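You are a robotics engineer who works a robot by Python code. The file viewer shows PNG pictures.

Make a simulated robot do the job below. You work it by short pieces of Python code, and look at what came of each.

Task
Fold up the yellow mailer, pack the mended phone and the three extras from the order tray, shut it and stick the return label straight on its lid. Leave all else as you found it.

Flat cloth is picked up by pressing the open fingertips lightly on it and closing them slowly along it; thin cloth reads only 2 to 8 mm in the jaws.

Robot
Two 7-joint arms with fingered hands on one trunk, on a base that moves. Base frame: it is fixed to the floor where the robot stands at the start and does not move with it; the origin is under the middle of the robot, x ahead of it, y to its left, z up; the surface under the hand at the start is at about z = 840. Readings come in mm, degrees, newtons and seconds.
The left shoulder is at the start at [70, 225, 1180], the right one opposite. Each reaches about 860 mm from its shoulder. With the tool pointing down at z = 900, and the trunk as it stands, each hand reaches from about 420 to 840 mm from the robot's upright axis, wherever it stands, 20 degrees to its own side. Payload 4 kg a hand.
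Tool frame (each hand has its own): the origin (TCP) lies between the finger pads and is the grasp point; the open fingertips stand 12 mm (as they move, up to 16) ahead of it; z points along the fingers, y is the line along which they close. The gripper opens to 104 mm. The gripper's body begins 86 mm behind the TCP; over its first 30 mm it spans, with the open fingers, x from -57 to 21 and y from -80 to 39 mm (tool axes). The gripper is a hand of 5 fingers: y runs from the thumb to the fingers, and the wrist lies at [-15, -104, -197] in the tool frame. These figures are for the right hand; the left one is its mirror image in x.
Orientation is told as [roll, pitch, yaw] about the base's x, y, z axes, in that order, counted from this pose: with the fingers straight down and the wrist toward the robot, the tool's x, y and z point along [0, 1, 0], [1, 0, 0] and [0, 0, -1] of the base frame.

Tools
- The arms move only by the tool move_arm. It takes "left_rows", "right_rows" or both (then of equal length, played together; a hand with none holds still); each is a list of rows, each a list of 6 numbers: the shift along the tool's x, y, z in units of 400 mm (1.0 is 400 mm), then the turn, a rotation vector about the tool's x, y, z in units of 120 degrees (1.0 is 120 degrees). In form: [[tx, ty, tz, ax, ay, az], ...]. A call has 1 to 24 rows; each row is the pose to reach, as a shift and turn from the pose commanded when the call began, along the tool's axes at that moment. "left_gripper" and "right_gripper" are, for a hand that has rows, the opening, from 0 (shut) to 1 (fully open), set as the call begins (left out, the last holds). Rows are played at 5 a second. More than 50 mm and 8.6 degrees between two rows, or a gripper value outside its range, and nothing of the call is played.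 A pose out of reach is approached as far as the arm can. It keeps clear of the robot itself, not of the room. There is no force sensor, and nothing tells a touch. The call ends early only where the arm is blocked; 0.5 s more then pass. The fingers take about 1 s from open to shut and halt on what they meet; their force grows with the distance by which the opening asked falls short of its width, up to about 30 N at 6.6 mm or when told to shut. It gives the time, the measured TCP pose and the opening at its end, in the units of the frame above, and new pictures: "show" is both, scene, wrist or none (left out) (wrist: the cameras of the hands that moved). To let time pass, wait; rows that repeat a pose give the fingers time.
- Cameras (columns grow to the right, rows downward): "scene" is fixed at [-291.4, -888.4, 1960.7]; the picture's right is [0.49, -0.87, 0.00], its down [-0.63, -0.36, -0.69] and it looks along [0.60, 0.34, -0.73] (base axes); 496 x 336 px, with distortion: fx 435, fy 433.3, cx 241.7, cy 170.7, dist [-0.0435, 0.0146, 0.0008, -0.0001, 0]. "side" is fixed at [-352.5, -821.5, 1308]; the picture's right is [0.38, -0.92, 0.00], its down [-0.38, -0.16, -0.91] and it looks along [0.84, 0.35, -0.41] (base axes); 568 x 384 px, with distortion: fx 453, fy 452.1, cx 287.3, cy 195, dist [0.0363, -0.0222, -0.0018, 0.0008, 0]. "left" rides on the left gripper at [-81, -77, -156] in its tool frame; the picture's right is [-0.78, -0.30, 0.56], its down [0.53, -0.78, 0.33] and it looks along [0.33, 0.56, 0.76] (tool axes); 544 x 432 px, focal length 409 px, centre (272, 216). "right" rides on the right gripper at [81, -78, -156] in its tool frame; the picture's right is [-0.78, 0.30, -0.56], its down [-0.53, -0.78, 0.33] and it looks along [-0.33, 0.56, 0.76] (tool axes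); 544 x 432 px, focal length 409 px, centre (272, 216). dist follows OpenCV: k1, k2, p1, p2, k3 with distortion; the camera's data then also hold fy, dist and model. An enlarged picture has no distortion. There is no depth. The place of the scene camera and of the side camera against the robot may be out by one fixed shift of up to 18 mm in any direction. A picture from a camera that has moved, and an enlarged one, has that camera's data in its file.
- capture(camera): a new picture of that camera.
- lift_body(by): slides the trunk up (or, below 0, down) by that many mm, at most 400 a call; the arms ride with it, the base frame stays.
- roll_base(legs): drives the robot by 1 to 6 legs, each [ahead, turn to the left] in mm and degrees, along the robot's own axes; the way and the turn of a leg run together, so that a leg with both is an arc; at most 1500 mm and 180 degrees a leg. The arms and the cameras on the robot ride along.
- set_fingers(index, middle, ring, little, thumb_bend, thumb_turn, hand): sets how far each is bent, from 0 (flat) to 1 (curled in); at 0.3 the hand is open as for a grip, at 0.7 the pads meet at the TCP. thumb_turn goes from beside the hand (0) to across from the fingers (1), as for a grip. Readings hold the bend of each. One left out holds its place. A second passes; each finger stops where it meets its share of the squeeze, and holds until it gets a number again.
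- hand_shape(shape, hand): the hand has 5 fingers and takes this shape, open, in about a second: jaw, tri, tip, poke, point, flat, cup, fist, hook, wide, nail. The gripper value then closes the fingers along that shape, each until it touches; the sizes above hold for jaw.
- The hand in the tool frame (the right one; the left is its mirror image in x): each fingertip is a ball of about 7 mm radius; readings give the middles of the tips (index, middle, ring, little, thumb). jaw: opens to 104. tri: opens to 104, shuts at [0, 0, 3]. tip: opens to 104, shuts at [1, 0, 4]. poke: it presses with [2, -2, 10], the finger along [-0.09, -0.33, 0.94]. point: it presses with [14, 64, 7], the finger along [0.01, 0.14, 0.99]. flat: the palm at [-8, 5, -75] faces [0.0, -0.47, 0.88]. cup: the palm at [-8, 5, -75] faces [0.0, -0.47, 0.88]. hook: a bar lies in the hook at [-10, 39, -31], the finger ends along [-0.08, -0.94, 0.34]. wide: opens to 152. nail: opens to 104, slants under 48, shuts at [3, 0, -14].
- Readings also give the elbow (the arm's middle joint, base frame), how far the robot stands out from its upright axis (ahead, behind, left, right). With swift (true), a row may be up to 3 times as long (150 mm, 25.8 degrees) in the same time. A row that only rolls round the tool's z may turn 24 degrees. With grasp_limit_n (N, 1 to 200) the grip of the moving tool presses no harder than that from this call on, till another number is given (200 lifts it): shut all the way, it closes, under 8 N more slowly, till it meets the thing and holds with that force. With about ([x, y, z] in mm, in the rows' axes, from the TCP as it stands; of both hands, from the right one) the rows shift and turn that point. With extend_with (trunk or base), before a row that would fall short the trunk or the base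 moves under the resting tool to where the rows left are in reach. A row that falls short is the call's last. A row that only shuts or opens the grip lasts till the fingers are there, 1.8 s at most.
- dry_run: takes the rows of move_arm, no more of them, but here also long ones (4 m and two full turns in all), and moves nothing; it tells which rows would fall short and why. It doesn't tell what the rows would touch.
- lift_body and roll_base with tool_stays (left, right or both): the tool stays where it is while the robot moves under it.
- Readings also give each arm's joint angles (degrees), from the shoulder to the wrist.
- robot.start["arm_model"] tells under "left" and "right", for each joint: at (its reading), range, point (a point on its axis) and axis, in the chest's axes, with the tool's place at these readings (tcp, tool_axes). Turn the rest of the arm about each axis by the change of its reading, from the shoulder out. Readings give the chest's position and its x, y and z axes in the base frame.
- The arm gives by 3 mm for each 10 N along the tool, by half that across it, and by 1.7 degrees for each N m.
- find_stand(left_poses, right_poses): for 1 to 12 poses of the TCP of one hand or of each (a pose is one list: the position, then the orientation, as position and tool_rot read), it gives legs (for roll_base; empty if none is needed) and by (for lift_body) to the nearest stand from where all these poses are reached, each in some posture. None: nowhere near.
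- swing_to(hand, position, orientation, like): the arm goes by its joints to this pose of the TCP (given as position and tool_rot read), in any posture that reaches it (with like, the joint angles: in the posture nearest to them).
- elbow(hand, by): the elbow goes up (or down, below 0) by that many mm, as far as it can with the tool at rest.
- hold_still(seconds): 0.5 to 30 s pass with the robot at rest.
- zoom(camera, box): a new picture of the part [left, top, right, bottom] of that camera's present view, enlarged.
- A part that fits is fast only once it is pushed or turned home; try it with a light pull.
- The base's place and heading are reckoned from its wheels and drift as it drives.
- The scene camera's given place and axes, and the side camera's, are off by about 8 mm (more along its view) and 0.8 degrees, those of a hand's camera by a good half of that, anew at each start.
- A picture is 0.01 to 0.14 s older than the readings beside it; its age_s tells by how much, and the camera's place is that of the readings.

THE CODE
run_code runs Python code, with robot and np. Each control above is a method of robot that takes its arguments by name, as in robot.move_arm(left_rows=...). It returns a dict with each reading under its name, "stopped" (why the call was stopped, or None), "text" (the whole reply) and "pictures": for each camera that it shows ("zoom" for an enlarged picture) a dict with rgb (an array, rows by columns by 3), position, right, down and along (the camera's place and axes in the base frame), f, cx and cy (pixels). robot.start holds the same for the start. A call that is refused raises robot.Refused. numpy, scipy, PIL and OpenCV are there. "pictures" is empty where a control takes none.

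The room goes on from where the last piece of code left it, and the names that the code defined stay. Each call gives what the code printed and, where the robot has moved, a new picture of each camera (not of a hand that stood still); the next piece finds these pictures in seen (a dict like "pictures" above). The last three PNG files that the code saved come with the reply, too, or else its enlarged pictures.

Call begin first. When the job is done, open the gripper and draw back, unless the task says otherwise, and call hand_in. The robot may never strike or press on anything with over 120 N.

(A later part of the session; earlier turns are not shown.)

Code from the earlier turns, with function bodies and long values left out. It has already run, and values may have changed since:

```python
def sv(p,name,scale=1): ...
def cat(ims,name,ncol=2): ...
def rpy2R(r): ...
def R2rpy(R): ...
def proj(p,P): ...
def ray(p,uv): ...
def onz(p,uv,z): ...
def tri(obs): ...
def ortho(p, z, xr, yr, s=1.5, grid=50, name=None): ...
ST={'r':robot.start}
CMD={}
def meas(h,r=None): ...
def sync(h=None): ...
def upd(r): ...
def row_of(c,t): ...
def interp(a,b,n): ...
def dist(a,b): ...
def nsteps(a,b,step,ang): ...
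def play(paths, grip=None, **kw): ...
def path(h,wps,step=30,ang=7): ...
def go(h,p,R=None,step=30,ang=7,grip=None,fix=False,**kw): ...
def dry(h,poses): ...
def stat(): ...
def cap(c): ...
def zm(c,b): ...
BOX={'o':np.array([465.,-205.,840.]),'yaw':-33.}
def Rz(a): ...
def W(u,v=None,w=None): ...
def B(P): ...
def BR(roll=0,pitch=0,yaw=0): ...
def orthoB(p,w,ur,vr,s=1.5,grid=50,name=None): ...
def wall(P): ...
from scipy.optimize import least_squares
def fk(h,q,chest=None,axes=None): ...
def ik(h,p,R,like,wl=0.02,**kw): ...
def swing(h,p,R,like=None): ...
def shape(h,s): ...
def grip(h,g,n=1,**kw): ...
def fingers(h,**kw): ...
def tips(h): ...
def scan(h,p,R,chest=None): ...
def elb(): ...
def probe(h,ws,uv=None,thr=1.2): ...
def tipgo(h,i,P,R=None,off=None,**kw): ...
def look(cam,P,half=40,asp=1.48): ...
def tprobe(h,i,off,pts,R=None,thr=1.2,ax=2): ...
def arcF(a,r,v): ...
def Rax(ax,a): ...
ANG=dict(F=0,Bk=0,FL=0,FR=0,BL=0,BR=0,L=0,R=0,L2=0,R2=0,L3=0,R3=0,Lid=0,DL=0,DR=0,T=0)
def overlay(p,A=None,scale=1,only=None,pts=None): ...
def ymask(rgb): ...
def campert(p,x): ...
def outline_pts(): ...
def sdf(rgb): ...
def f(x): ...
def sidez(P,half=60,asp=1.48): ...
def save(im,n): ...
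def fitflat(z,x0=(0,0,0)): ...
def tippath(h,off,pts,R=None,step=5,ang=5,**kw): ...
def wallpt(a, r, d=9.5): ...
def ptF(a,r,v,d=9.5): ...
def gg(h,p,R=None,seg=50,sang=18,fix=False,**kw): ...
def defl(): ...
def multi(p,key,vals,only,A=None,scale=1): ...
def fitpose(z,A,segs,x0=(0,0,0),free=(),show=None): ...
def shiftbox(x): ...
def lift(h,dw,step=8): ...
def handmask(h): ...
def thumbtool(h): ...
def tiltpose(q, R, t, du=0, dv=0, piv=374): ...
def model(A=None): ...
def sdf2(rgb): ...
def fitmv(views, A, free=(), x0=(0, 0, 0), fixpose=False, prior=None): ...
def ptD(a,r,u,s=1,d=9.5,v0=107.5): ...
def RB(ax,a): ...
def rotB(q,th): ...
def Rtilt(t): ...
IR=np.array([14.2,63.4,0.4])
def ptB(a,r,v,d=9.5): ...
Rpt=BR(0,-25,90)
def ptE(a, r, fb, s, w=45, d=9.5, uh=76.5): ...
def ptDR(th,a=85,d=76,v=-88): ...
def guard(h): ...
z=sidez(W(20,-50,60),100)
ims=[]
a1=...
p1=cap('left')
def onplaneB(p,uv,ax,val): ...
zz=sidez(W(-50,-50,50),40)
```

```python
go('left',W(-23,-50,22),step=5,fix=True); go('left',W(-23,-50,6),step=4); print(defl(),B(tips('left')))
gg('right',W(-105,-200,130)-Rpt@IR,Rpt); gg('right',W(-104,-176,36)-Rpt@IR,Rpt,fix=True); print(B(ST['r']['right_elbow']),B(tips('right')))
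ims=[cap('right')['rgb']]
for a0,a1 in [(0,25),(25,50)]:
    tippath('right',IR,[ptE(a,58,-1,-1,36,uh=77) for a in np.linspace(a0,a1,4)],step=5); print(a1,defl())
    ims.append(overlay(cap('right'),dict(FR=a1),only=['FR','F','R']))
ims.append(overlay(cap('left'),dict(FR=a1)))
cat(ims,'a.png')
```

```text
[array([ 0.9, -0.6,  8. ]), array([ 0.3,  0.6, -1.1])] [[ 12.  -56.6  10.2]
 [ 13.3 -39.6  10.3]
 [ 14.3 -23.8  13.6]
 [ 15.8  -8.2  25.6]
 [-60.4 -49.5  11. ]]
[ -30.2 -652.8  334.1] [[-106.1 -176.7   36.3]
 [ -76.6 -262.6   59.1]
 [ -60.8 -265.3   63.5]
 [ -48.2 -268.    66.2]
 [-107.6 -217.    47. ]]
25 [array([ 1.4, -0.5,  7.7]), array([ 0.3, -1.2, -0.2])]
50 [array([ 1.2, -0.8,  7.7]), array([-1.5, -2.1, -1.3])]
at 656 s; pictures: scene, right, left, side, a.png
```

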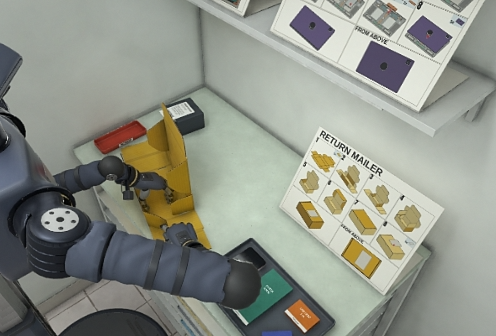

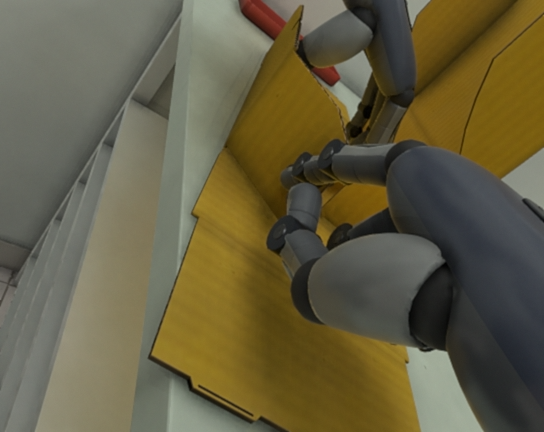

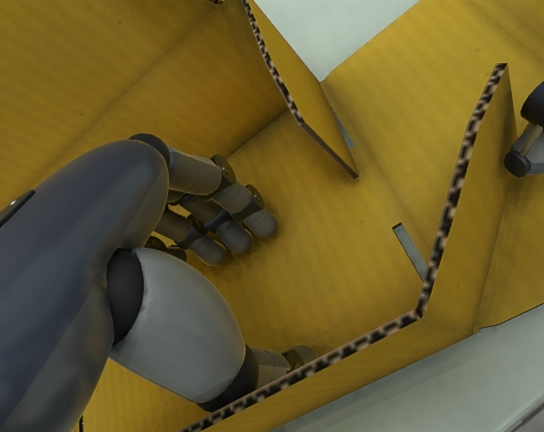

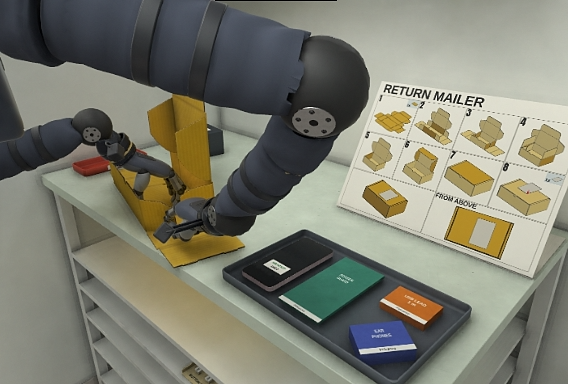

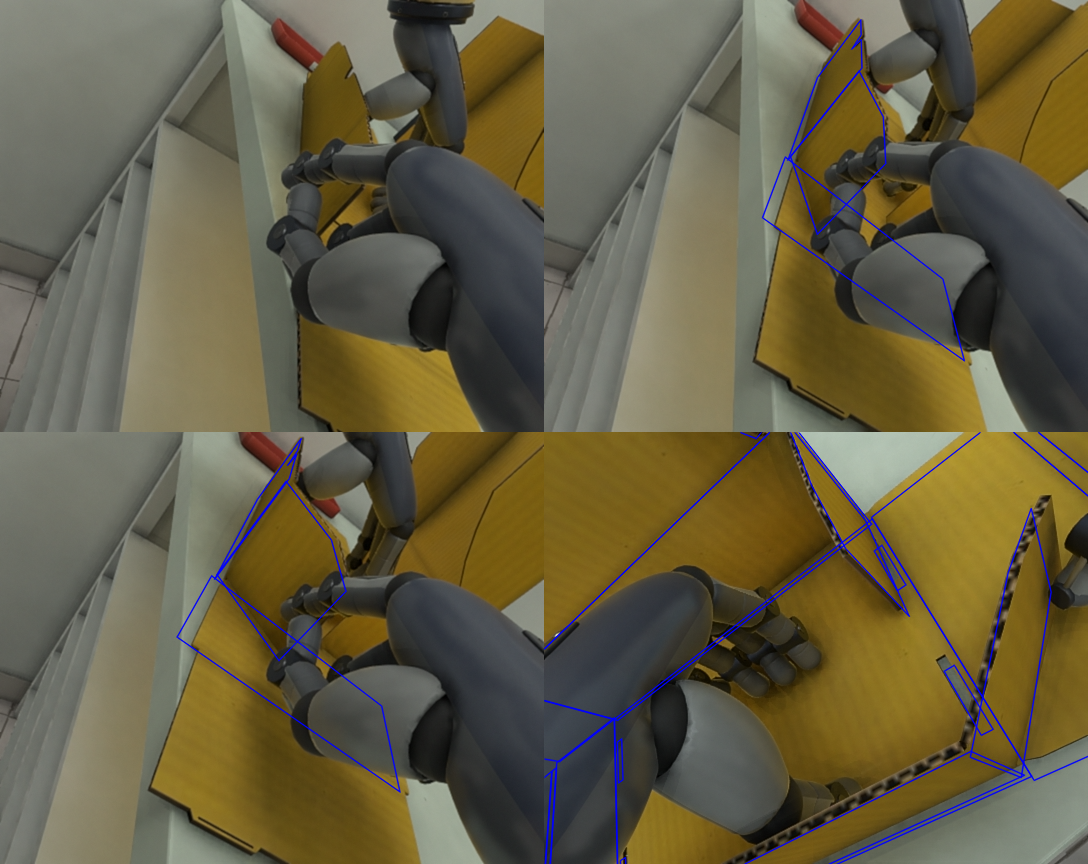

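```python
tippath('right',IR,[ptE(a,57,-1,-1,36,uh=74.5) for a in range(60,131,10)],step=6); print(defl())
p1=cap('left'); robot.hold_still(seconds=4)
tippath('right',IR,[ptE(a,57,-1,-1,36,uh=74.5) for a in [115,100,85,70]]+[(-25,-185,50)],step=8)
robot.hold_still(seconds=2)
cat([multi(p1,'FR',[115,125,135],['FR']),multi(cap('left'),'FR',[80,90,100],['FR','BR'])],'a.png')
```

```text
[array([ 1.5, -0.8,  7.5]), array([-0.6, -1.7, -0.2])]
at 669 s; pictures: scene, right, side, a.png
```

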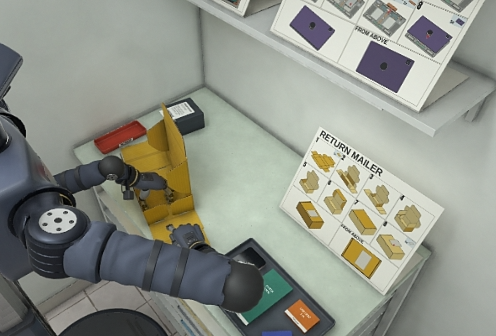

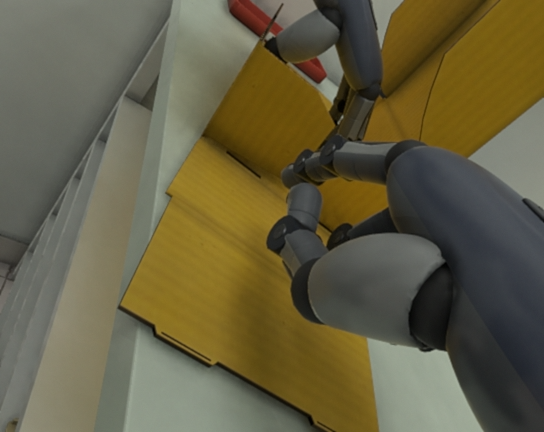

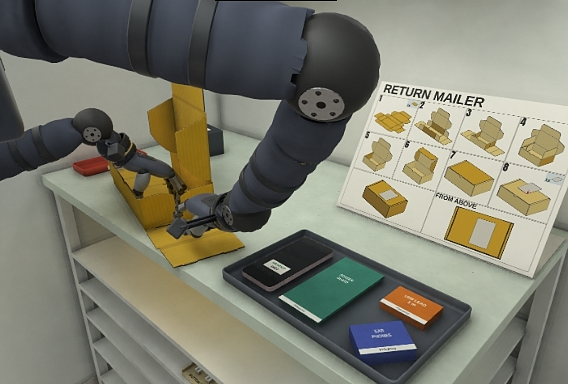

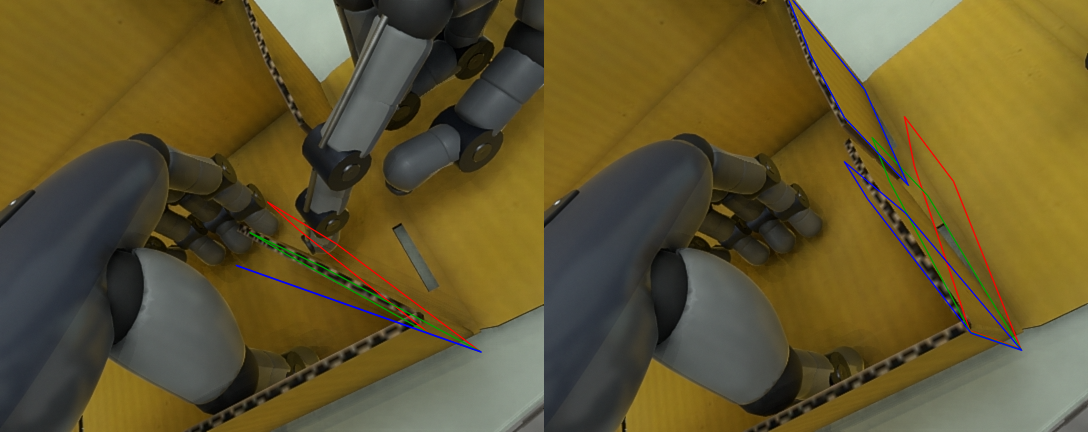

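```python
ANG.update(FR=95)
gg('right',W(-20,-260,190)-Rpt@IR,Rpt)
lift('left',16); sync('left'); go('left',W(-10,-50,24))
gg('left',W(-8,40,26),BR(yaw=-45),seg=30); grip('left',0.9); go('left',W(-8,40,22),fix=True); go('left',W(-8,40,6),step=4); print(elb(),defl(),B(tips('left')))
shape('right','jaw'); grip('right',0.45,n=2)
z=sidez(W(0,-50,100),150); pr=cap('right'); pl=cap('left')
x,e=fitmv([(z,{'R3':[0,1,2],'T':[3,6],'R':[0]}),(pr,{'R3':[0,1,2],'R':[0,2]})],{},free=['Bk']); print(x,e)
cat([overlay(z),overlay(pr),overlay(pl)],'a.png')
```

```text
elbow fix 110.0 1045.1 -> 155.0 1013.4
158 [array([0.8, 0.4, 6.8]), array([ 0.5, -1.1,  0.5])] [[ 25.6  -0.7   9.5]
 [ 38.9  10.8  10. ]
 [ 50.2  21.1  14.2]
 [ 60.8  32.6  31.6]
 [-46.4  79.7   8.9]]
[ 6.   3.   0.4 89.6] 0.61
at 686 s; pictures: scene, right, left, side, a.png
```

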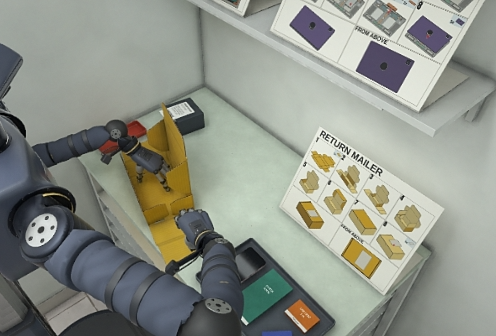

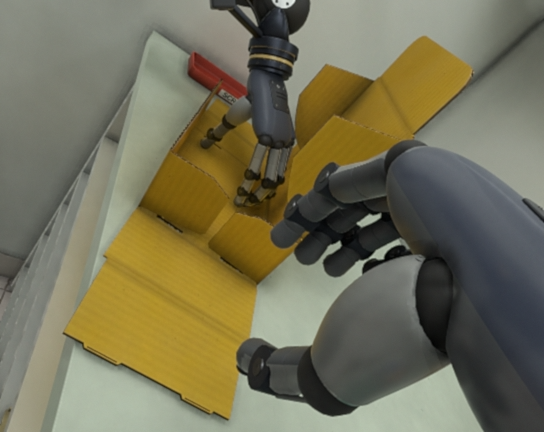

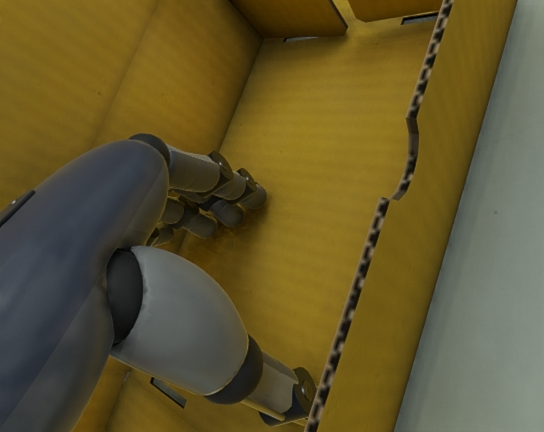

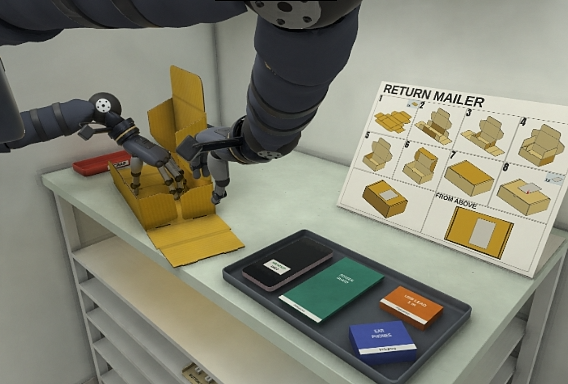

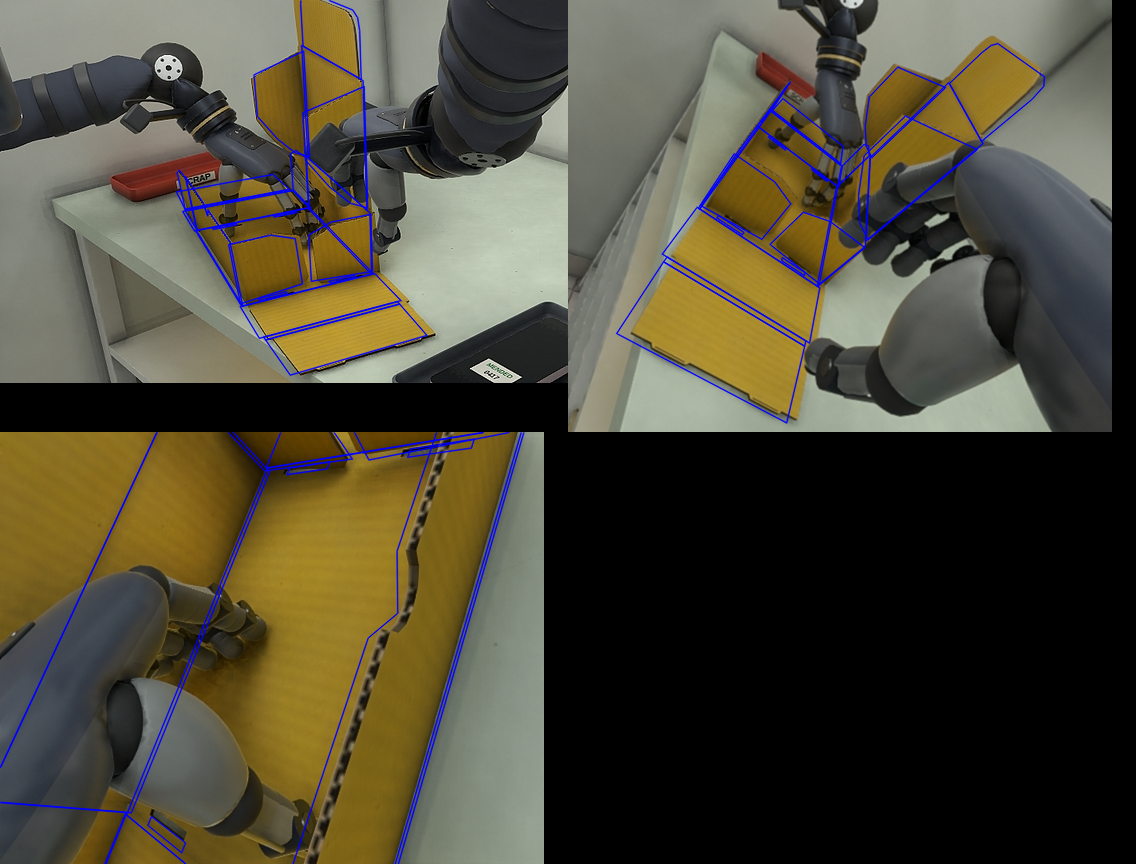

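```python
def fitpts(obs,A=None,free=(),apply=True,prior=0.0):
    A={**ANG,**(A or {})}
    def f(x):
        M=model({**A,**{k:x[3+i] for i,k in enumerate(free)}}); out=[]
        for p,key,uv in obs:
            P=M[key[0]][key[1]] if isinstance(key[0],str) else np.array(key,float)
            Pw=W(Rz(x[2])@P+[x[0],x[1],0]); sc=((Pw-p['position'])@p['along'])/p['f']
            out.append((proj(p,Pw)-np.array(uv))*sc)
        return np.concatenate(out+[x[:3]*prior])
    s=least_squares(f,np.array([0,0,0]+[A[k] for k in free],float),loss='soft_l1',f_scale=2)
    print('fit',s.x,'res',s.fun[:-3].reshape(-1,2).round(1).tolist())
    if apply:
        shiftbox(s.x); ANG.update({k:s.x[3+i] for i,k in enumerate(free)})
    return s.x
fitpts([(pr,('R3',1),(63,333)),(pr,('R3',2),(230,416)),(pr,('R',1),(104,256)),(z,('R3',1),(300,371)),(z,('R3',2),(433,334)),(z,('L3',1),(176,192)),(pl,('F',2),(386,200)),(pl,('F',4),(412,116)),(z,('F',5),(193,193))],free=['F'])
ANG['Bk']=90
def lidpt(a,d,lam,bk=90,v=-103.5):
    # point on the lid / dust flap, lid leaned back by lam
    h=rotB((154,v,1.9),bk); t=np.radians(bk-lam)
    return h+a*np.array([np.cos(t),0,np.sin(t)])+d*np.array([-np.sin(t),0,np.cos(t)])
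wp=[(W(lidpt(72,40,l,90)),Rtilt(60-l)) for l in range(0,71,10)]
pre=(wp[0][0]-55*wp[0][1][:,2],wp[0][1])
print(dry('right',[pre]+wp))
gg('right',W(-60,-180,210),Rtilt(35)); gg('right',pre[0],pre[1],fix=True); stat()
cat([overlay(cap('right')),overlay(sidez(W(0,-50,100),150))],'a.png')
```

```text
fit [ 4.4  4.5  0.9 85.5] res [[0.1, 2.1], [-0.7, 3.9], [-0.1, 0.5], [-1.6, -0.2], [-0.6, -3.4], [-0.1, -1.2], [0.8, -17.7], [-12.4, 24.9], [-11.0, -21.4]]
every row is in reach
right fingertips at the last pose, as now bent (base frame): [[496.0, -312.0, 978.0], [509.0, -322.0, 975.0], [523.0, -331.0, 976.0], [538.0, -340.0, 985.0], [465.0, -366.0, 978.0]]
right off by 44.6 12.1
clock: 690.5
left_position: [449.6, -145.7, 853.6]
left_tool_rot: [0.4, -1.2, -81.6]
left_gripper_width: 93.2
left_shape: jaw
left_bend: [0.35, 0.35, 0.34, 0.34, 0.33, 0.98]
left_fingertips: [[-6.1, 51.9, 3.4], [11.5, 52.9, 3.6], [26.8, 54.3, -0.2], [42.6, 54.0, -17.5], [-0.1, -53.0, 2.7]]
left_joint angles: [1.5, 29.8, -13.7, 107.2, 53.8, -69.9, -41.3]
left_elbow: [216.0, 167.1, 1015.4]
right_position: [264.6, -368.6, 1024.1]
right_tool_rot: [-16.7, -12.9, 57.8]
right_gripper_width: 45.8
right_shape: jaw
right_bend: [0.52, 0.52, 0.52, 0.52, 0.53, 1.0]
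right_fingertips: [[5.6, 31.6, 3.7], [-11
right off by 67.1 20.3
clock: 691.2
left_position: [449.5, -145.5, 853.3]
left_tool_rot: [0.4, -0.7, -81.5]
left_gripper_width: 90.9
left_shape: jaw
left_bend: [0.35, 0.35, 0.34, 0.34, 0.35, 0.98]
left_fingertips: [[-6.5, 52.8, 3.9], [10.6, 53.0, 3.5], [26.8, 54.3, -0.2], [42.6, 54.0, -17.5], [0.0, -53.5, 2.9]]
left_joint angles: [1.6, 29.8, -13.8, 107.1, 53.6, -70.0, -41.1]
left_elbow: [216.0, 167.1, 1015.4]
right_position: [272.9, -361.9, 1022.7]
right_tool_rot: [-19.6, -12.4, 58.5]
right_gripper_width: 45.8
right_shape: jaw
right_bend: [0.52, 0.52, 0.52, 0.52, 0.53, 1.0]
right_fingertips: [[5.6, 31.6, 3.7], [-11.
left [449.5, -145.5, 853.3] [0.4, -0.7, -81.5] w 90.9 j [1.6, 29.8, -13.8, 107.1, 53.6, -70.0, -41.1] elb [216.0, 167.1, 1015.4] err [-0.2 -1.1  7.3]
right [272.9, -361.9, 1022.7] [-19.6, -12.4, 58.5] w 45.8 j [30.8, 60.2, -57.1, 143.7, -135.4, 46.5, 171.9] elb [-53.1, -686.6, 1153.0] err [-33.1 -57.6  -9.2]
base [-22.2, -156.2, -22.3] chest [-22.6, -154.1, 1301.8] t 691.2
at 691 s; pictures: scene, right, left, side, a.png
```

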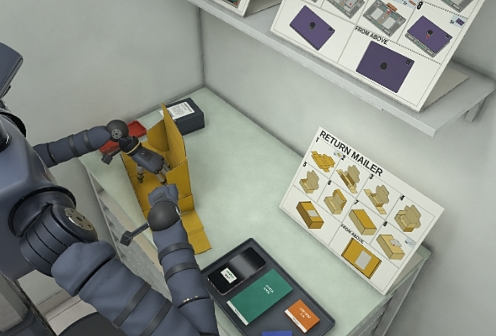

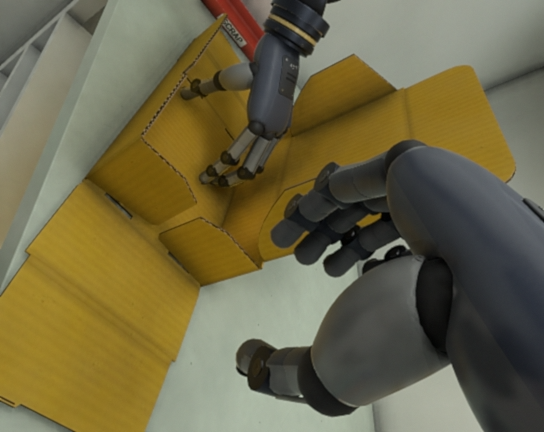

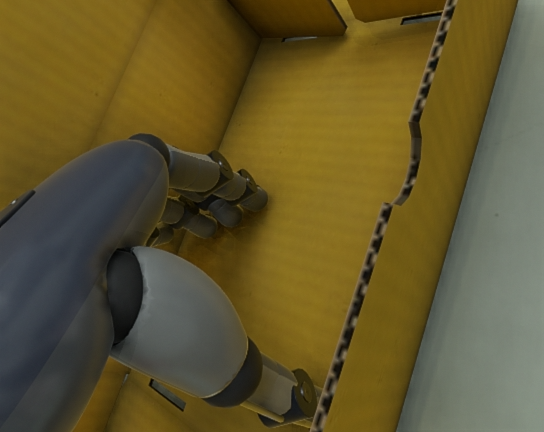

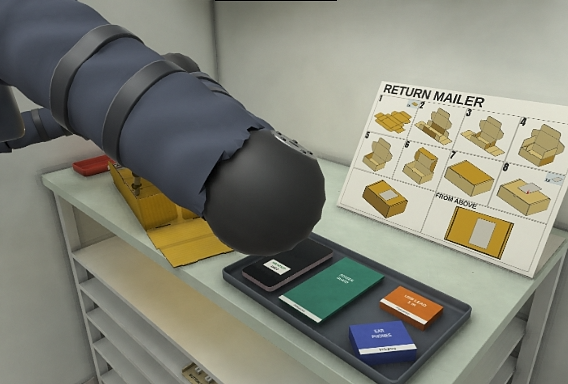

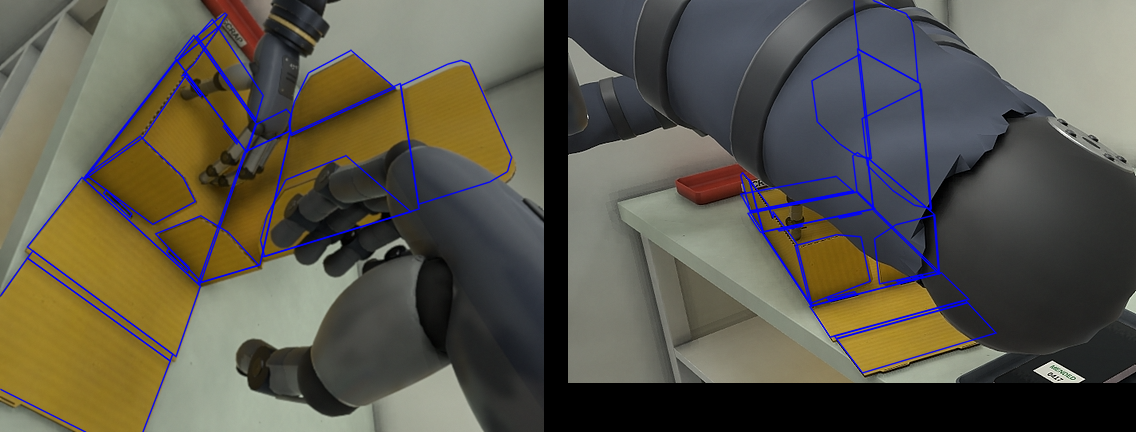

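```python
class Short(Exception): pass
_play=play
def play(paths,grip=None,**kw):
    n=max(len(v) for v in paths.values())
    paths={h:list(v)+[v[-1]]*(n-len(v)) for h,v in paths.items()}
    for i in range(0,n,24):
        a={}
        for h,v in paths.items():
            a[h+'_rows']=[row_of(CMD[h],t) for t in v[i:i+24]]
            if grip and h in grip and i==0: a[h+'_gripper']=grip[h]
        r=upd(robot.move_arm(**a,**kw)); bad=False
        for h,v in paths.items():
            t=v[min(i+24,n)-1]; CMD[h]=(np.asarray(t[0],float),t[1])
            d,an=dist(CMD[h],meas(h))
            if r.get('stopped') or d>ST.get('tol',13) or an>6:
                print(h,'off by',(B(meas(h)[0])-B(CMD[h][0])).round(1),round(an,1),r[h+'_joint angles']); bad=True
        if bad:
            print([l for l in r['text'].split('\n') if ':' not in l or not l.startswith(('left','right','clock','chest','trunk','robot','stands'))])
            if r.get('stopped'):
                for h in paths: sync(h)
            raise Short()
    return True
sync('right')
lift('left',20); sync('left')
r=upd(robot.roll_base(legs=[[-100,0]],tool_stays='left')); sync(); stat()
print(B(CMD['left'][0]),B(CMD['right'][0]),elb())
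scan('right',W(-40,-200,230),Rtilt(35)); print(); scan('right',pre[0],pre[1]); print(); scan('right',*wp[-1])
```

```text
left [450.4, -144.4, 865.3] [0.0, 0.0, -81.5] w 92.5 j [20.2, 25.3, -18.3, 88.2, 55.4, -73.0, -45.0] elb [203.6, 143.7, 1024.4] err [0. 0. 0.]
right [183.4, -325.1, 1023.5] [-19.7, -12.5, 58.5] w 45.8 j [30.8, 60.3, -57.0, 143.7, -135.3, 46.4, 171.8] elb [-144.2, -648.5, 1155.0] err [0. 0. 0.]
base [-112.4, -111.7, -22.3] chest [-113.0, -116.1, 1300.8] t 694.7
[-11.2  36.1  25.3] [-123.2 -266.2  183.5] 182
right [   8.  -22.  -15.  134.    3. -103.  -77.] err 1.5 elb [-337. -333.  162.] wall 637.0
right [   8.  -22.  -15.  134.    2. -103.  -76.] err 0.5 elb [-338. -333.  162.] wall 637.0
right [ 20.   7. -30. 134.  20. -96. -43.] err 0.0 elb [-235. -474.  158.] wall 800.0
right [ 48.  34. -60. 134.  32. -78.  -8.] err 0.0 elb [-117. -589.  279.] wall 942.0
right [ 77.  41. -90. 134.  34. -64.  15.] err 0.0 elb [ -71. -607.  401.] wall 971.0
right [ 106.   34. -120.  134.   29.  -51.   40.] err 0.0 elb [ -60. -576.  528.] wall 943.0

right [ -8. -22. -28. 117. -10. -53. -86.] err 1.6 elb [-419. -348.  159.] wall 631.0
right [ -8. -22. -28. 117. -11. -53. -86.] err 0.8 elb [-419. -348.  159.] wall 631.0
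right [ -6. -19. -30. 117. -12. -54. -81.] err 0.0 elb [-408. -359.  153.] wall 645.0
right [ 25.  13. -60. 117. -13. -65. -28.] err 0.0 elb [-211. -492.  170.] wall 824.0
right [ 55.  21. -90. 117.  -8. -71.   6.] err 0.0 elb [ -91. -507.  282.] wall 869.0
right [  86.   13. -120.  117.   -0.  -74.   40.] err 0.0 elb [ -38. -451.  428.] wall 828.0

right [ 62. -22.  30.  37.   2. -92. -70.] err 0.0 elb [-118. -296.  330.] wall 658.0
right [ 59. -13.  -0.  37.  31. -89. -61.] err 0.0 elb [-104. -334.  314.] wall 698.0
right [ 62.  -3. -30.  37.  60. -82. -54.] err 0.0 elb [ -83. -374.  322.] wall 742.0
right [ 69.   3. -60.  37.  90. -72. -51.] err 0.0 elb [ -62. -402.  350.] wall 774.0
right [ 78.   6. -90.  37. 120. -62. -54.] err 0.0 elb [ -49. -410.  391.] wall 786.0
right [  87.    3. -120.   37.  153.  -55.  -62.] err 0.0 elb [ -45. -398.  433.] wall 775.0
at 695 s; pictures: scene, right, left, side
```

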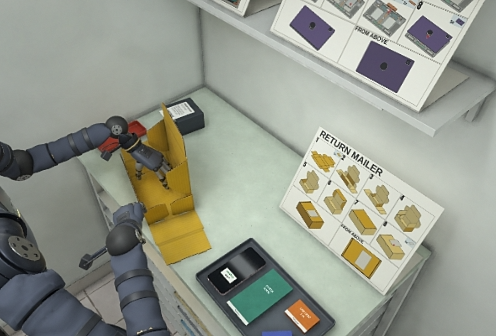

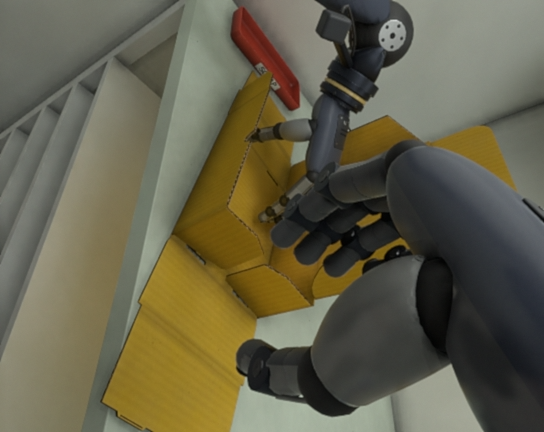

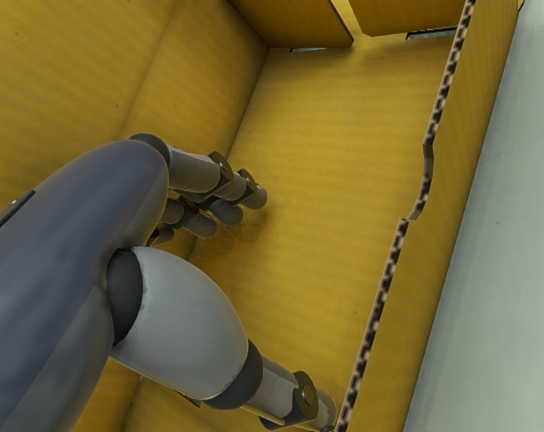

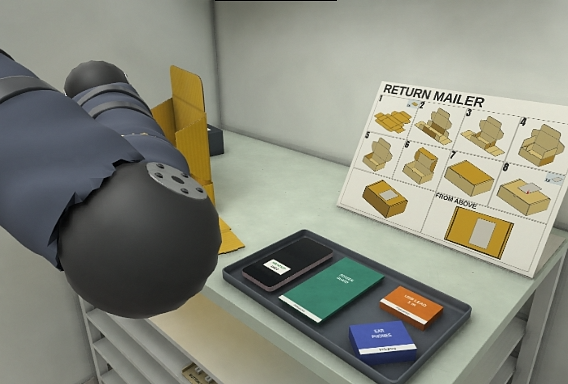

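```python
go('right',W(-20,-330,290),Rtilt(10)); stat()
def swingcheck(h,qt):
    qs=np.array(ST['r'][h+'_joint angles'])
    for t in np.linspace(0,1,7):
        p,R,pts=fk(h,qs+(qt-qs)*t); cam=p+R@np.array([81 if h=='right' else -81,-78,-156])
        print('tcp',B(p).round(),'cam',B(cam).round(),'wrist',B(pts[5]).round(),'elb',B(pts[3]).round())
qt,e=ik('right',W(-20,-300,290),Rtilt(15),[70,50,-80,125,45,-55,0]); print(qt,e); swingcheck('right',qt)
```

```text
left [451.6, -143.0, 865.8] [0.0, 0.0, -81.5] w 92.5 j [20.2, 25.3, -18.3, 88.2, 55.4, -73.0, -44.9] elb [203.6, 143.7, 1024.4] err [1.2 1.4 0.5]
right [229.2, -436.0, 1128.6] [-9.8, -0.2, 54.6] w 45.8 j [56.3, 59.6, -45.3, 125.8, -91.6, 73.3, 158.8] elb [-90.0, -666.4, 1213.8] err [-1.1  1.  -1.4]
base [-112.1, -111.8, -22.2] chest [-110.4, -116.3, 1301.6] t 697.1
[ 76.7  60.8 -70.  128.4  83.7 -61.5 -14.1] 0.011424685573952488
tcp [ -21. -329.  288.] cam [-127. -408.  428.] wrist [ -39. -434.  485.] elb [-147. -704.  374.]
tcp [ -79. -246.  360.] cam [-137. -413.  436.] wrist [ -42. -427.  485.] elb [-143. -703.  383.]
tcp [ -82. -203.  457.] cam [-139. -386.  447.] wrist [ -45. -421.  486.] elb [-139. -702.  391.]
tcp [ -21. -195.  509.] cam [-128. -348.  463.] wrist [ -48. -416.  486.] elb [-136. -701.  400.]
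tcp [  47. -211.  472.] cam [-108. -324.  459.] wrist [ -51. -411.  486.] elb [-133. -701.  409.]
tcp [  53. -245.  375.] cam [-109. -332.  432.] wrist [ -54. -408.  485.] elb [-131. -701.  418.]
tcp [ -20. -300.  290.] cam [-139. -378.  420.] wrist [ -57. -404.  484.] elb [-130. -701.  428.]
at 697 s; pictures: scene, right, side
```

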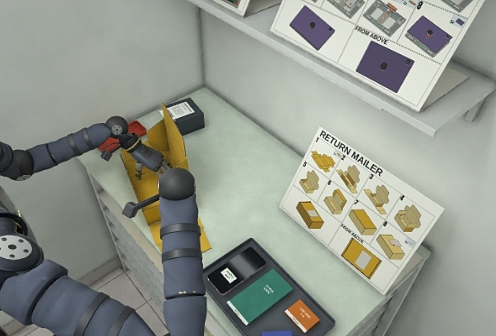

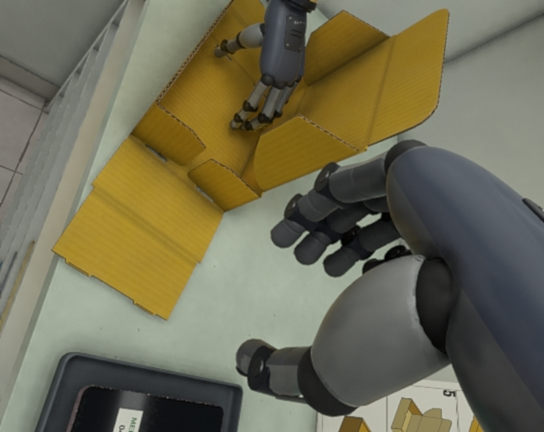

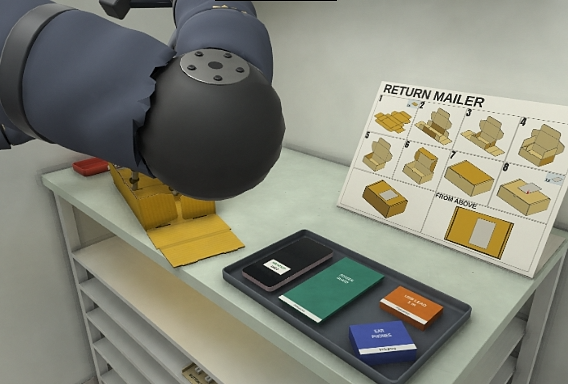

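```python
swing('right',W(-20,-300,290),Rtilt(15),qt); stat()
pr=cap('right'); pl=cap('left')
zr=zm('right',[40,60,340,360])
cat([overlay(pr),overlay(pl)],'a.png'); save(overlay(zr,scale=2),'b.png')
```

```text
left [452.1, -143.0, 866.0] [0.0, 0.0, -81.5] w 92.5 j [20.2, 25.4, -18.4, 88.1, 55.5, -72.9, -44.9] elb [205.5, 142.3, 1025.8] err [1.7 1.4 0.7]
right [248.2, -411.8, 1130.7] [-15.0, 0.1, 54.5] w 45.8 j [75.0, 60.1, -67.9, 128.1, 83.4, -62.7, -14.3] elb [-74.7, -674.0, 1261.8] err [0. 0. 0.]
base [-112.1, -111.8, -22.2] chest [-110.3, -116.2, 1301.9] t 701.7
at 702 s; pictures: scene, right, side, a.png, b.png
```

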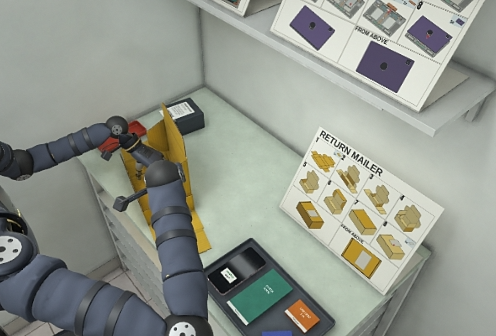

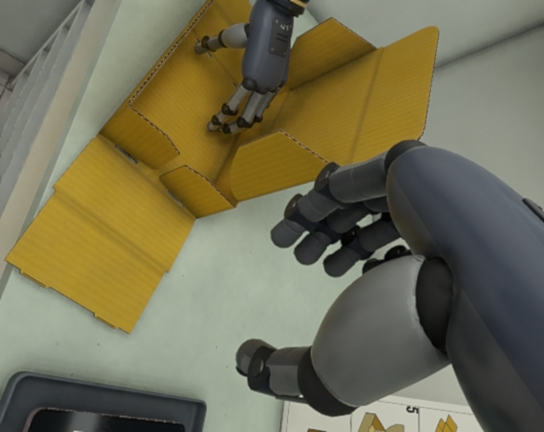

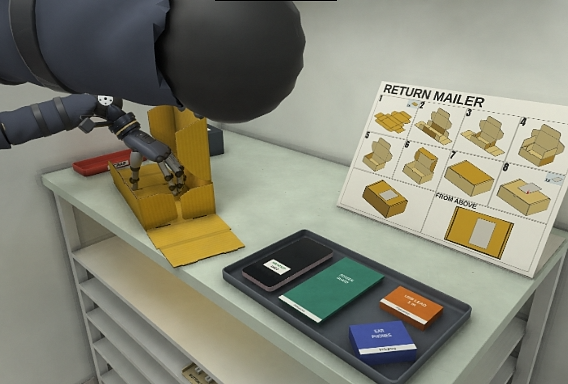

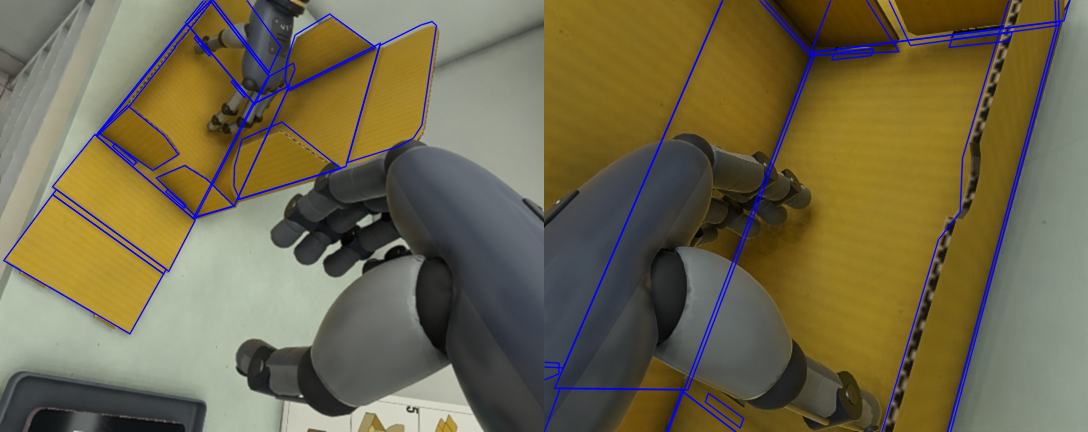

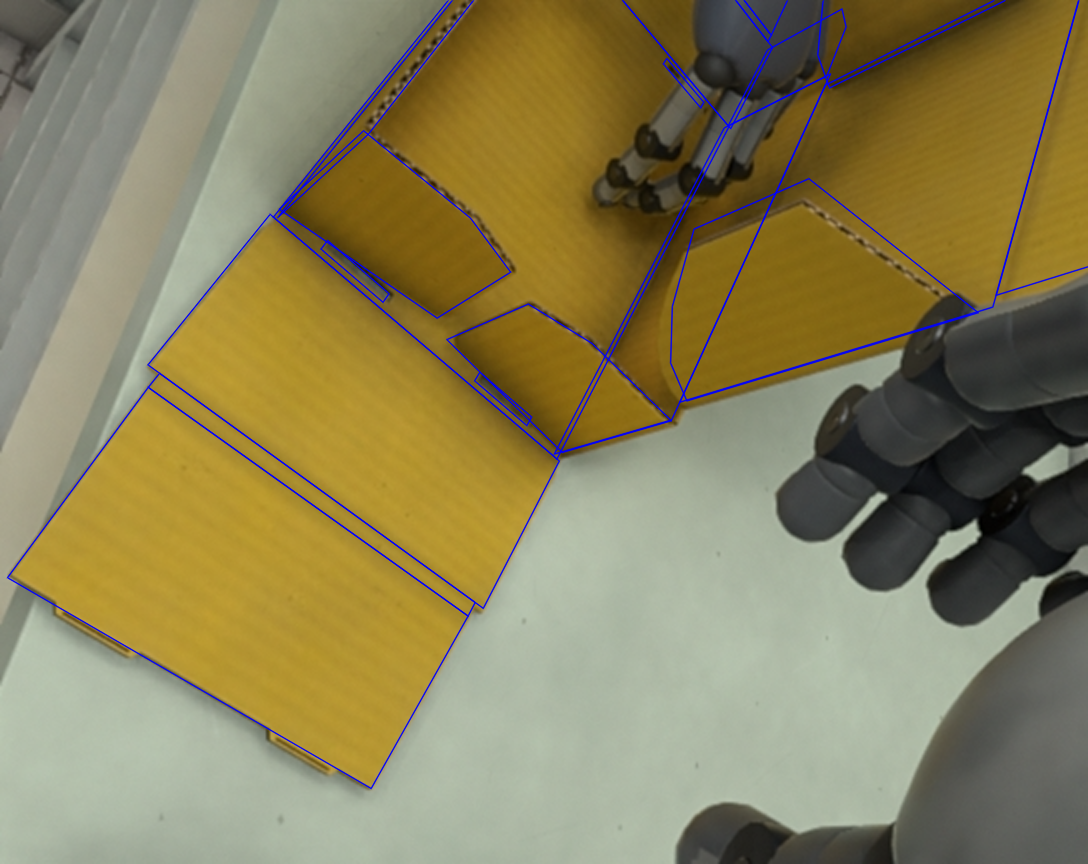

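```python
ANG.update(Bk=89,DR=92)
go('left',W(-10,38,24),fix=True); go('left',W(-10,38,5),step=4)
def lp(l): return (W(lidpt(72,40,l,89,-105.5)),Rtilt(60-l))
p0=lp(0); pre=(p0[0]-55*p0[1][:,2],p0[1])
gg('right',W(-50,-200,230),Rtilt(45)); gg('right',*pre,fix=True)
i1=overlay(cap('right'))
go('right',*p0,step=10,fix=True)
grip('right',0.0,n=3,grasp_limit_n=30); print(ST['r']['right_fingertips'])
play({'right':path('right',[lp(l) for l in [10,20,35]],step=6,ang=3)}); print(defl())
cat([i1,overlay(cap('right'),dict(Lid=-35)),overlay(sidez(W(50,-50,100),150),dict(Lid=-35)),overlay(cap('left'),dict(Lid=-35))],'a.png')
```

```text
[[5.7, 4.2, 3.2], [-12.0, 2.1, 3.7], [-27.5, 2.6, 1.0], [-42.2, 2.2, -12.2], [0.5, -8.3, 2.5]]
[array([ 2.3, -1.1,  8.7]), array([2.2, 0.3, 0.5])]
at 719 s; pictures: scene, right, left, side, a.png
```

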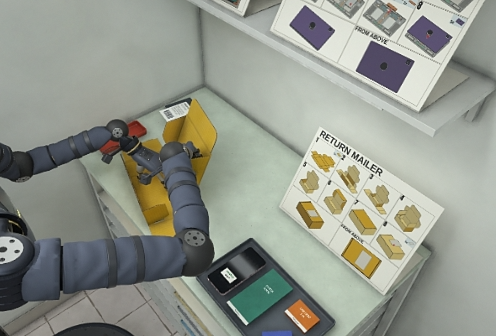

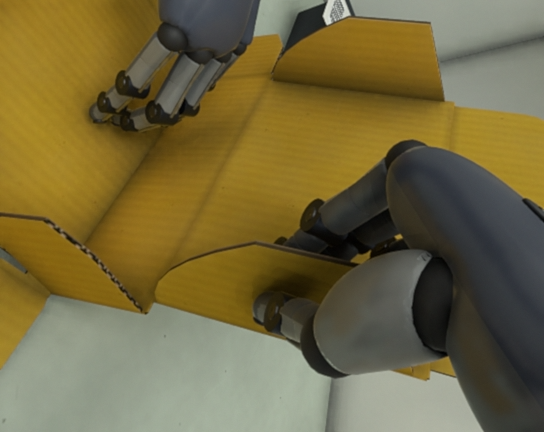

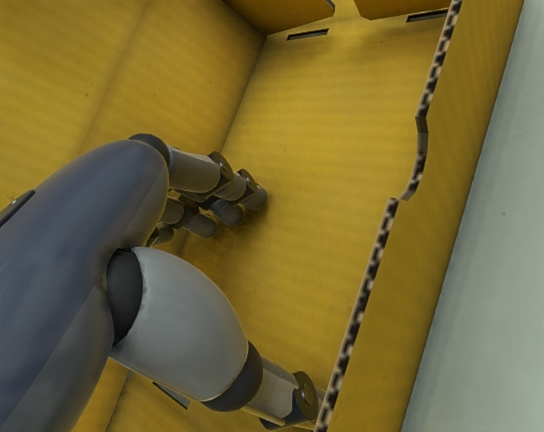

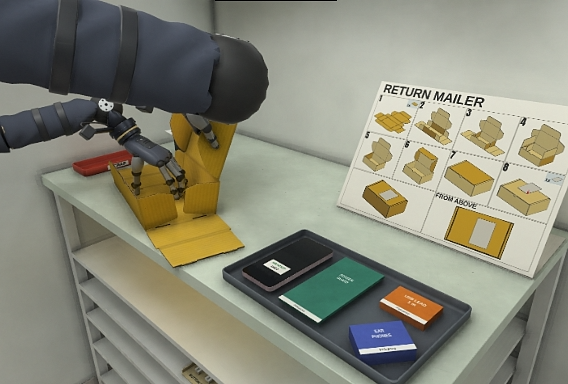

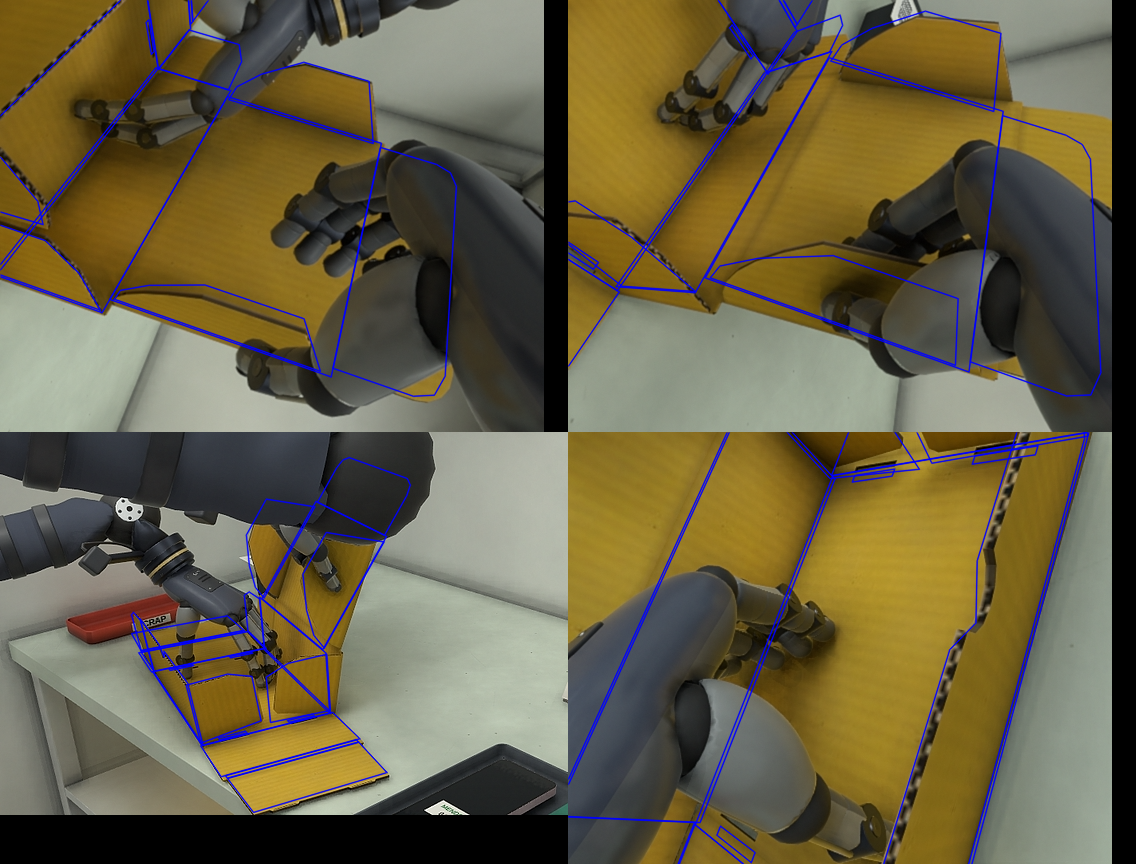

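```python
pr=cap('right'); z=sidez(W(50,-50,100),150)
fitpts([(pr,('Bk',1),(147,311)),(pr,('Lid',1),(428,376)),(pr,('Lid',2),(453,103)),(pr,('DL',4),(429,24)),(pr,('DL',3),(352,18)),(pr,('base',3),(50,295)),(pr,('BL',2),(279,37)),(z,('R3',1),(259,380)),(z,('R3',2),(392,344)),(z,('L3',1),(134,205))],A=dict(Bk=80,Lid=-15),free=['Bk','Lid'])
cat([overlay(pr),overlay(z)],'a.png')
```

```text
fit [  3.8  -2.4   0.   76.5 -10.4] res [[0.5, 2.1], [-2.0, -0.3], [-1.5, -0.2], [-1.2, 0.6], [-3.2, 0.3], [1.2, 1.4], [-0.9, -4.4], [-0.8, 0.4], [-0.6, -3.5], [1.0, -5.0]]
at 719 s; pictures: a.png
```

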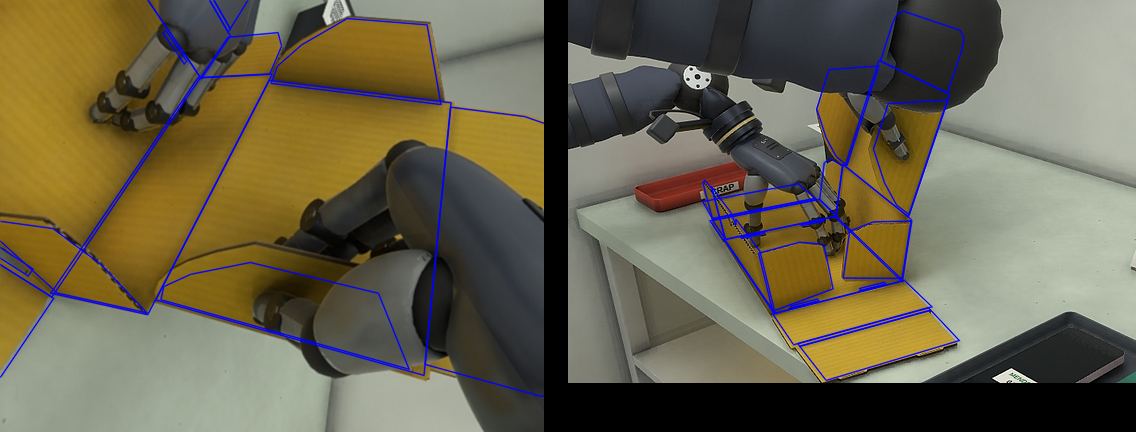

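```python
qp=B(meas('right')[0]); c=np.array([76.5,qp[1],1.9]); rr=qp-c; print(qp,np.linalg.norm(rr))
qp=c+rr*(1-2/np.linalg.norm(rr))
Rc=CMD['right'][1]
play({'right':path('right',[(W(rotB(qp,-t)),RB((0,1,0),t)@Rc) for t in [0,8,16]],step=6,ang=3)}); print(defl())
robot.hold_still(seconds=3)
play({'right':path('right',[(W(rotB(qp,-t)),RB((0,1,0),t)@Rc) for t in [8,2]],step=6,ang=3)})
grip('right',0.5,n=2,grasp_limit_n=200)
go('right',CMD['right'][0]-CMD['right'][1][:,2]*70,step=15); sync('right')
gg('right',W(-20,-290,260),Rtilt(10))
robot.hold_still(seconds=3)
pr=cap('right'); z=sidez(W(50,-50,100),150)
cat([overlay(pr),overlay(z)],'a.png')
```

```text
[  86.1 -102.8  161.6] 159.99114401215084
[array([ 2.7, -1.1,  7.7]), array([-0.1,  1.7, -0.1])]
at 738 s; pictures: scene, right, side, a.png
```

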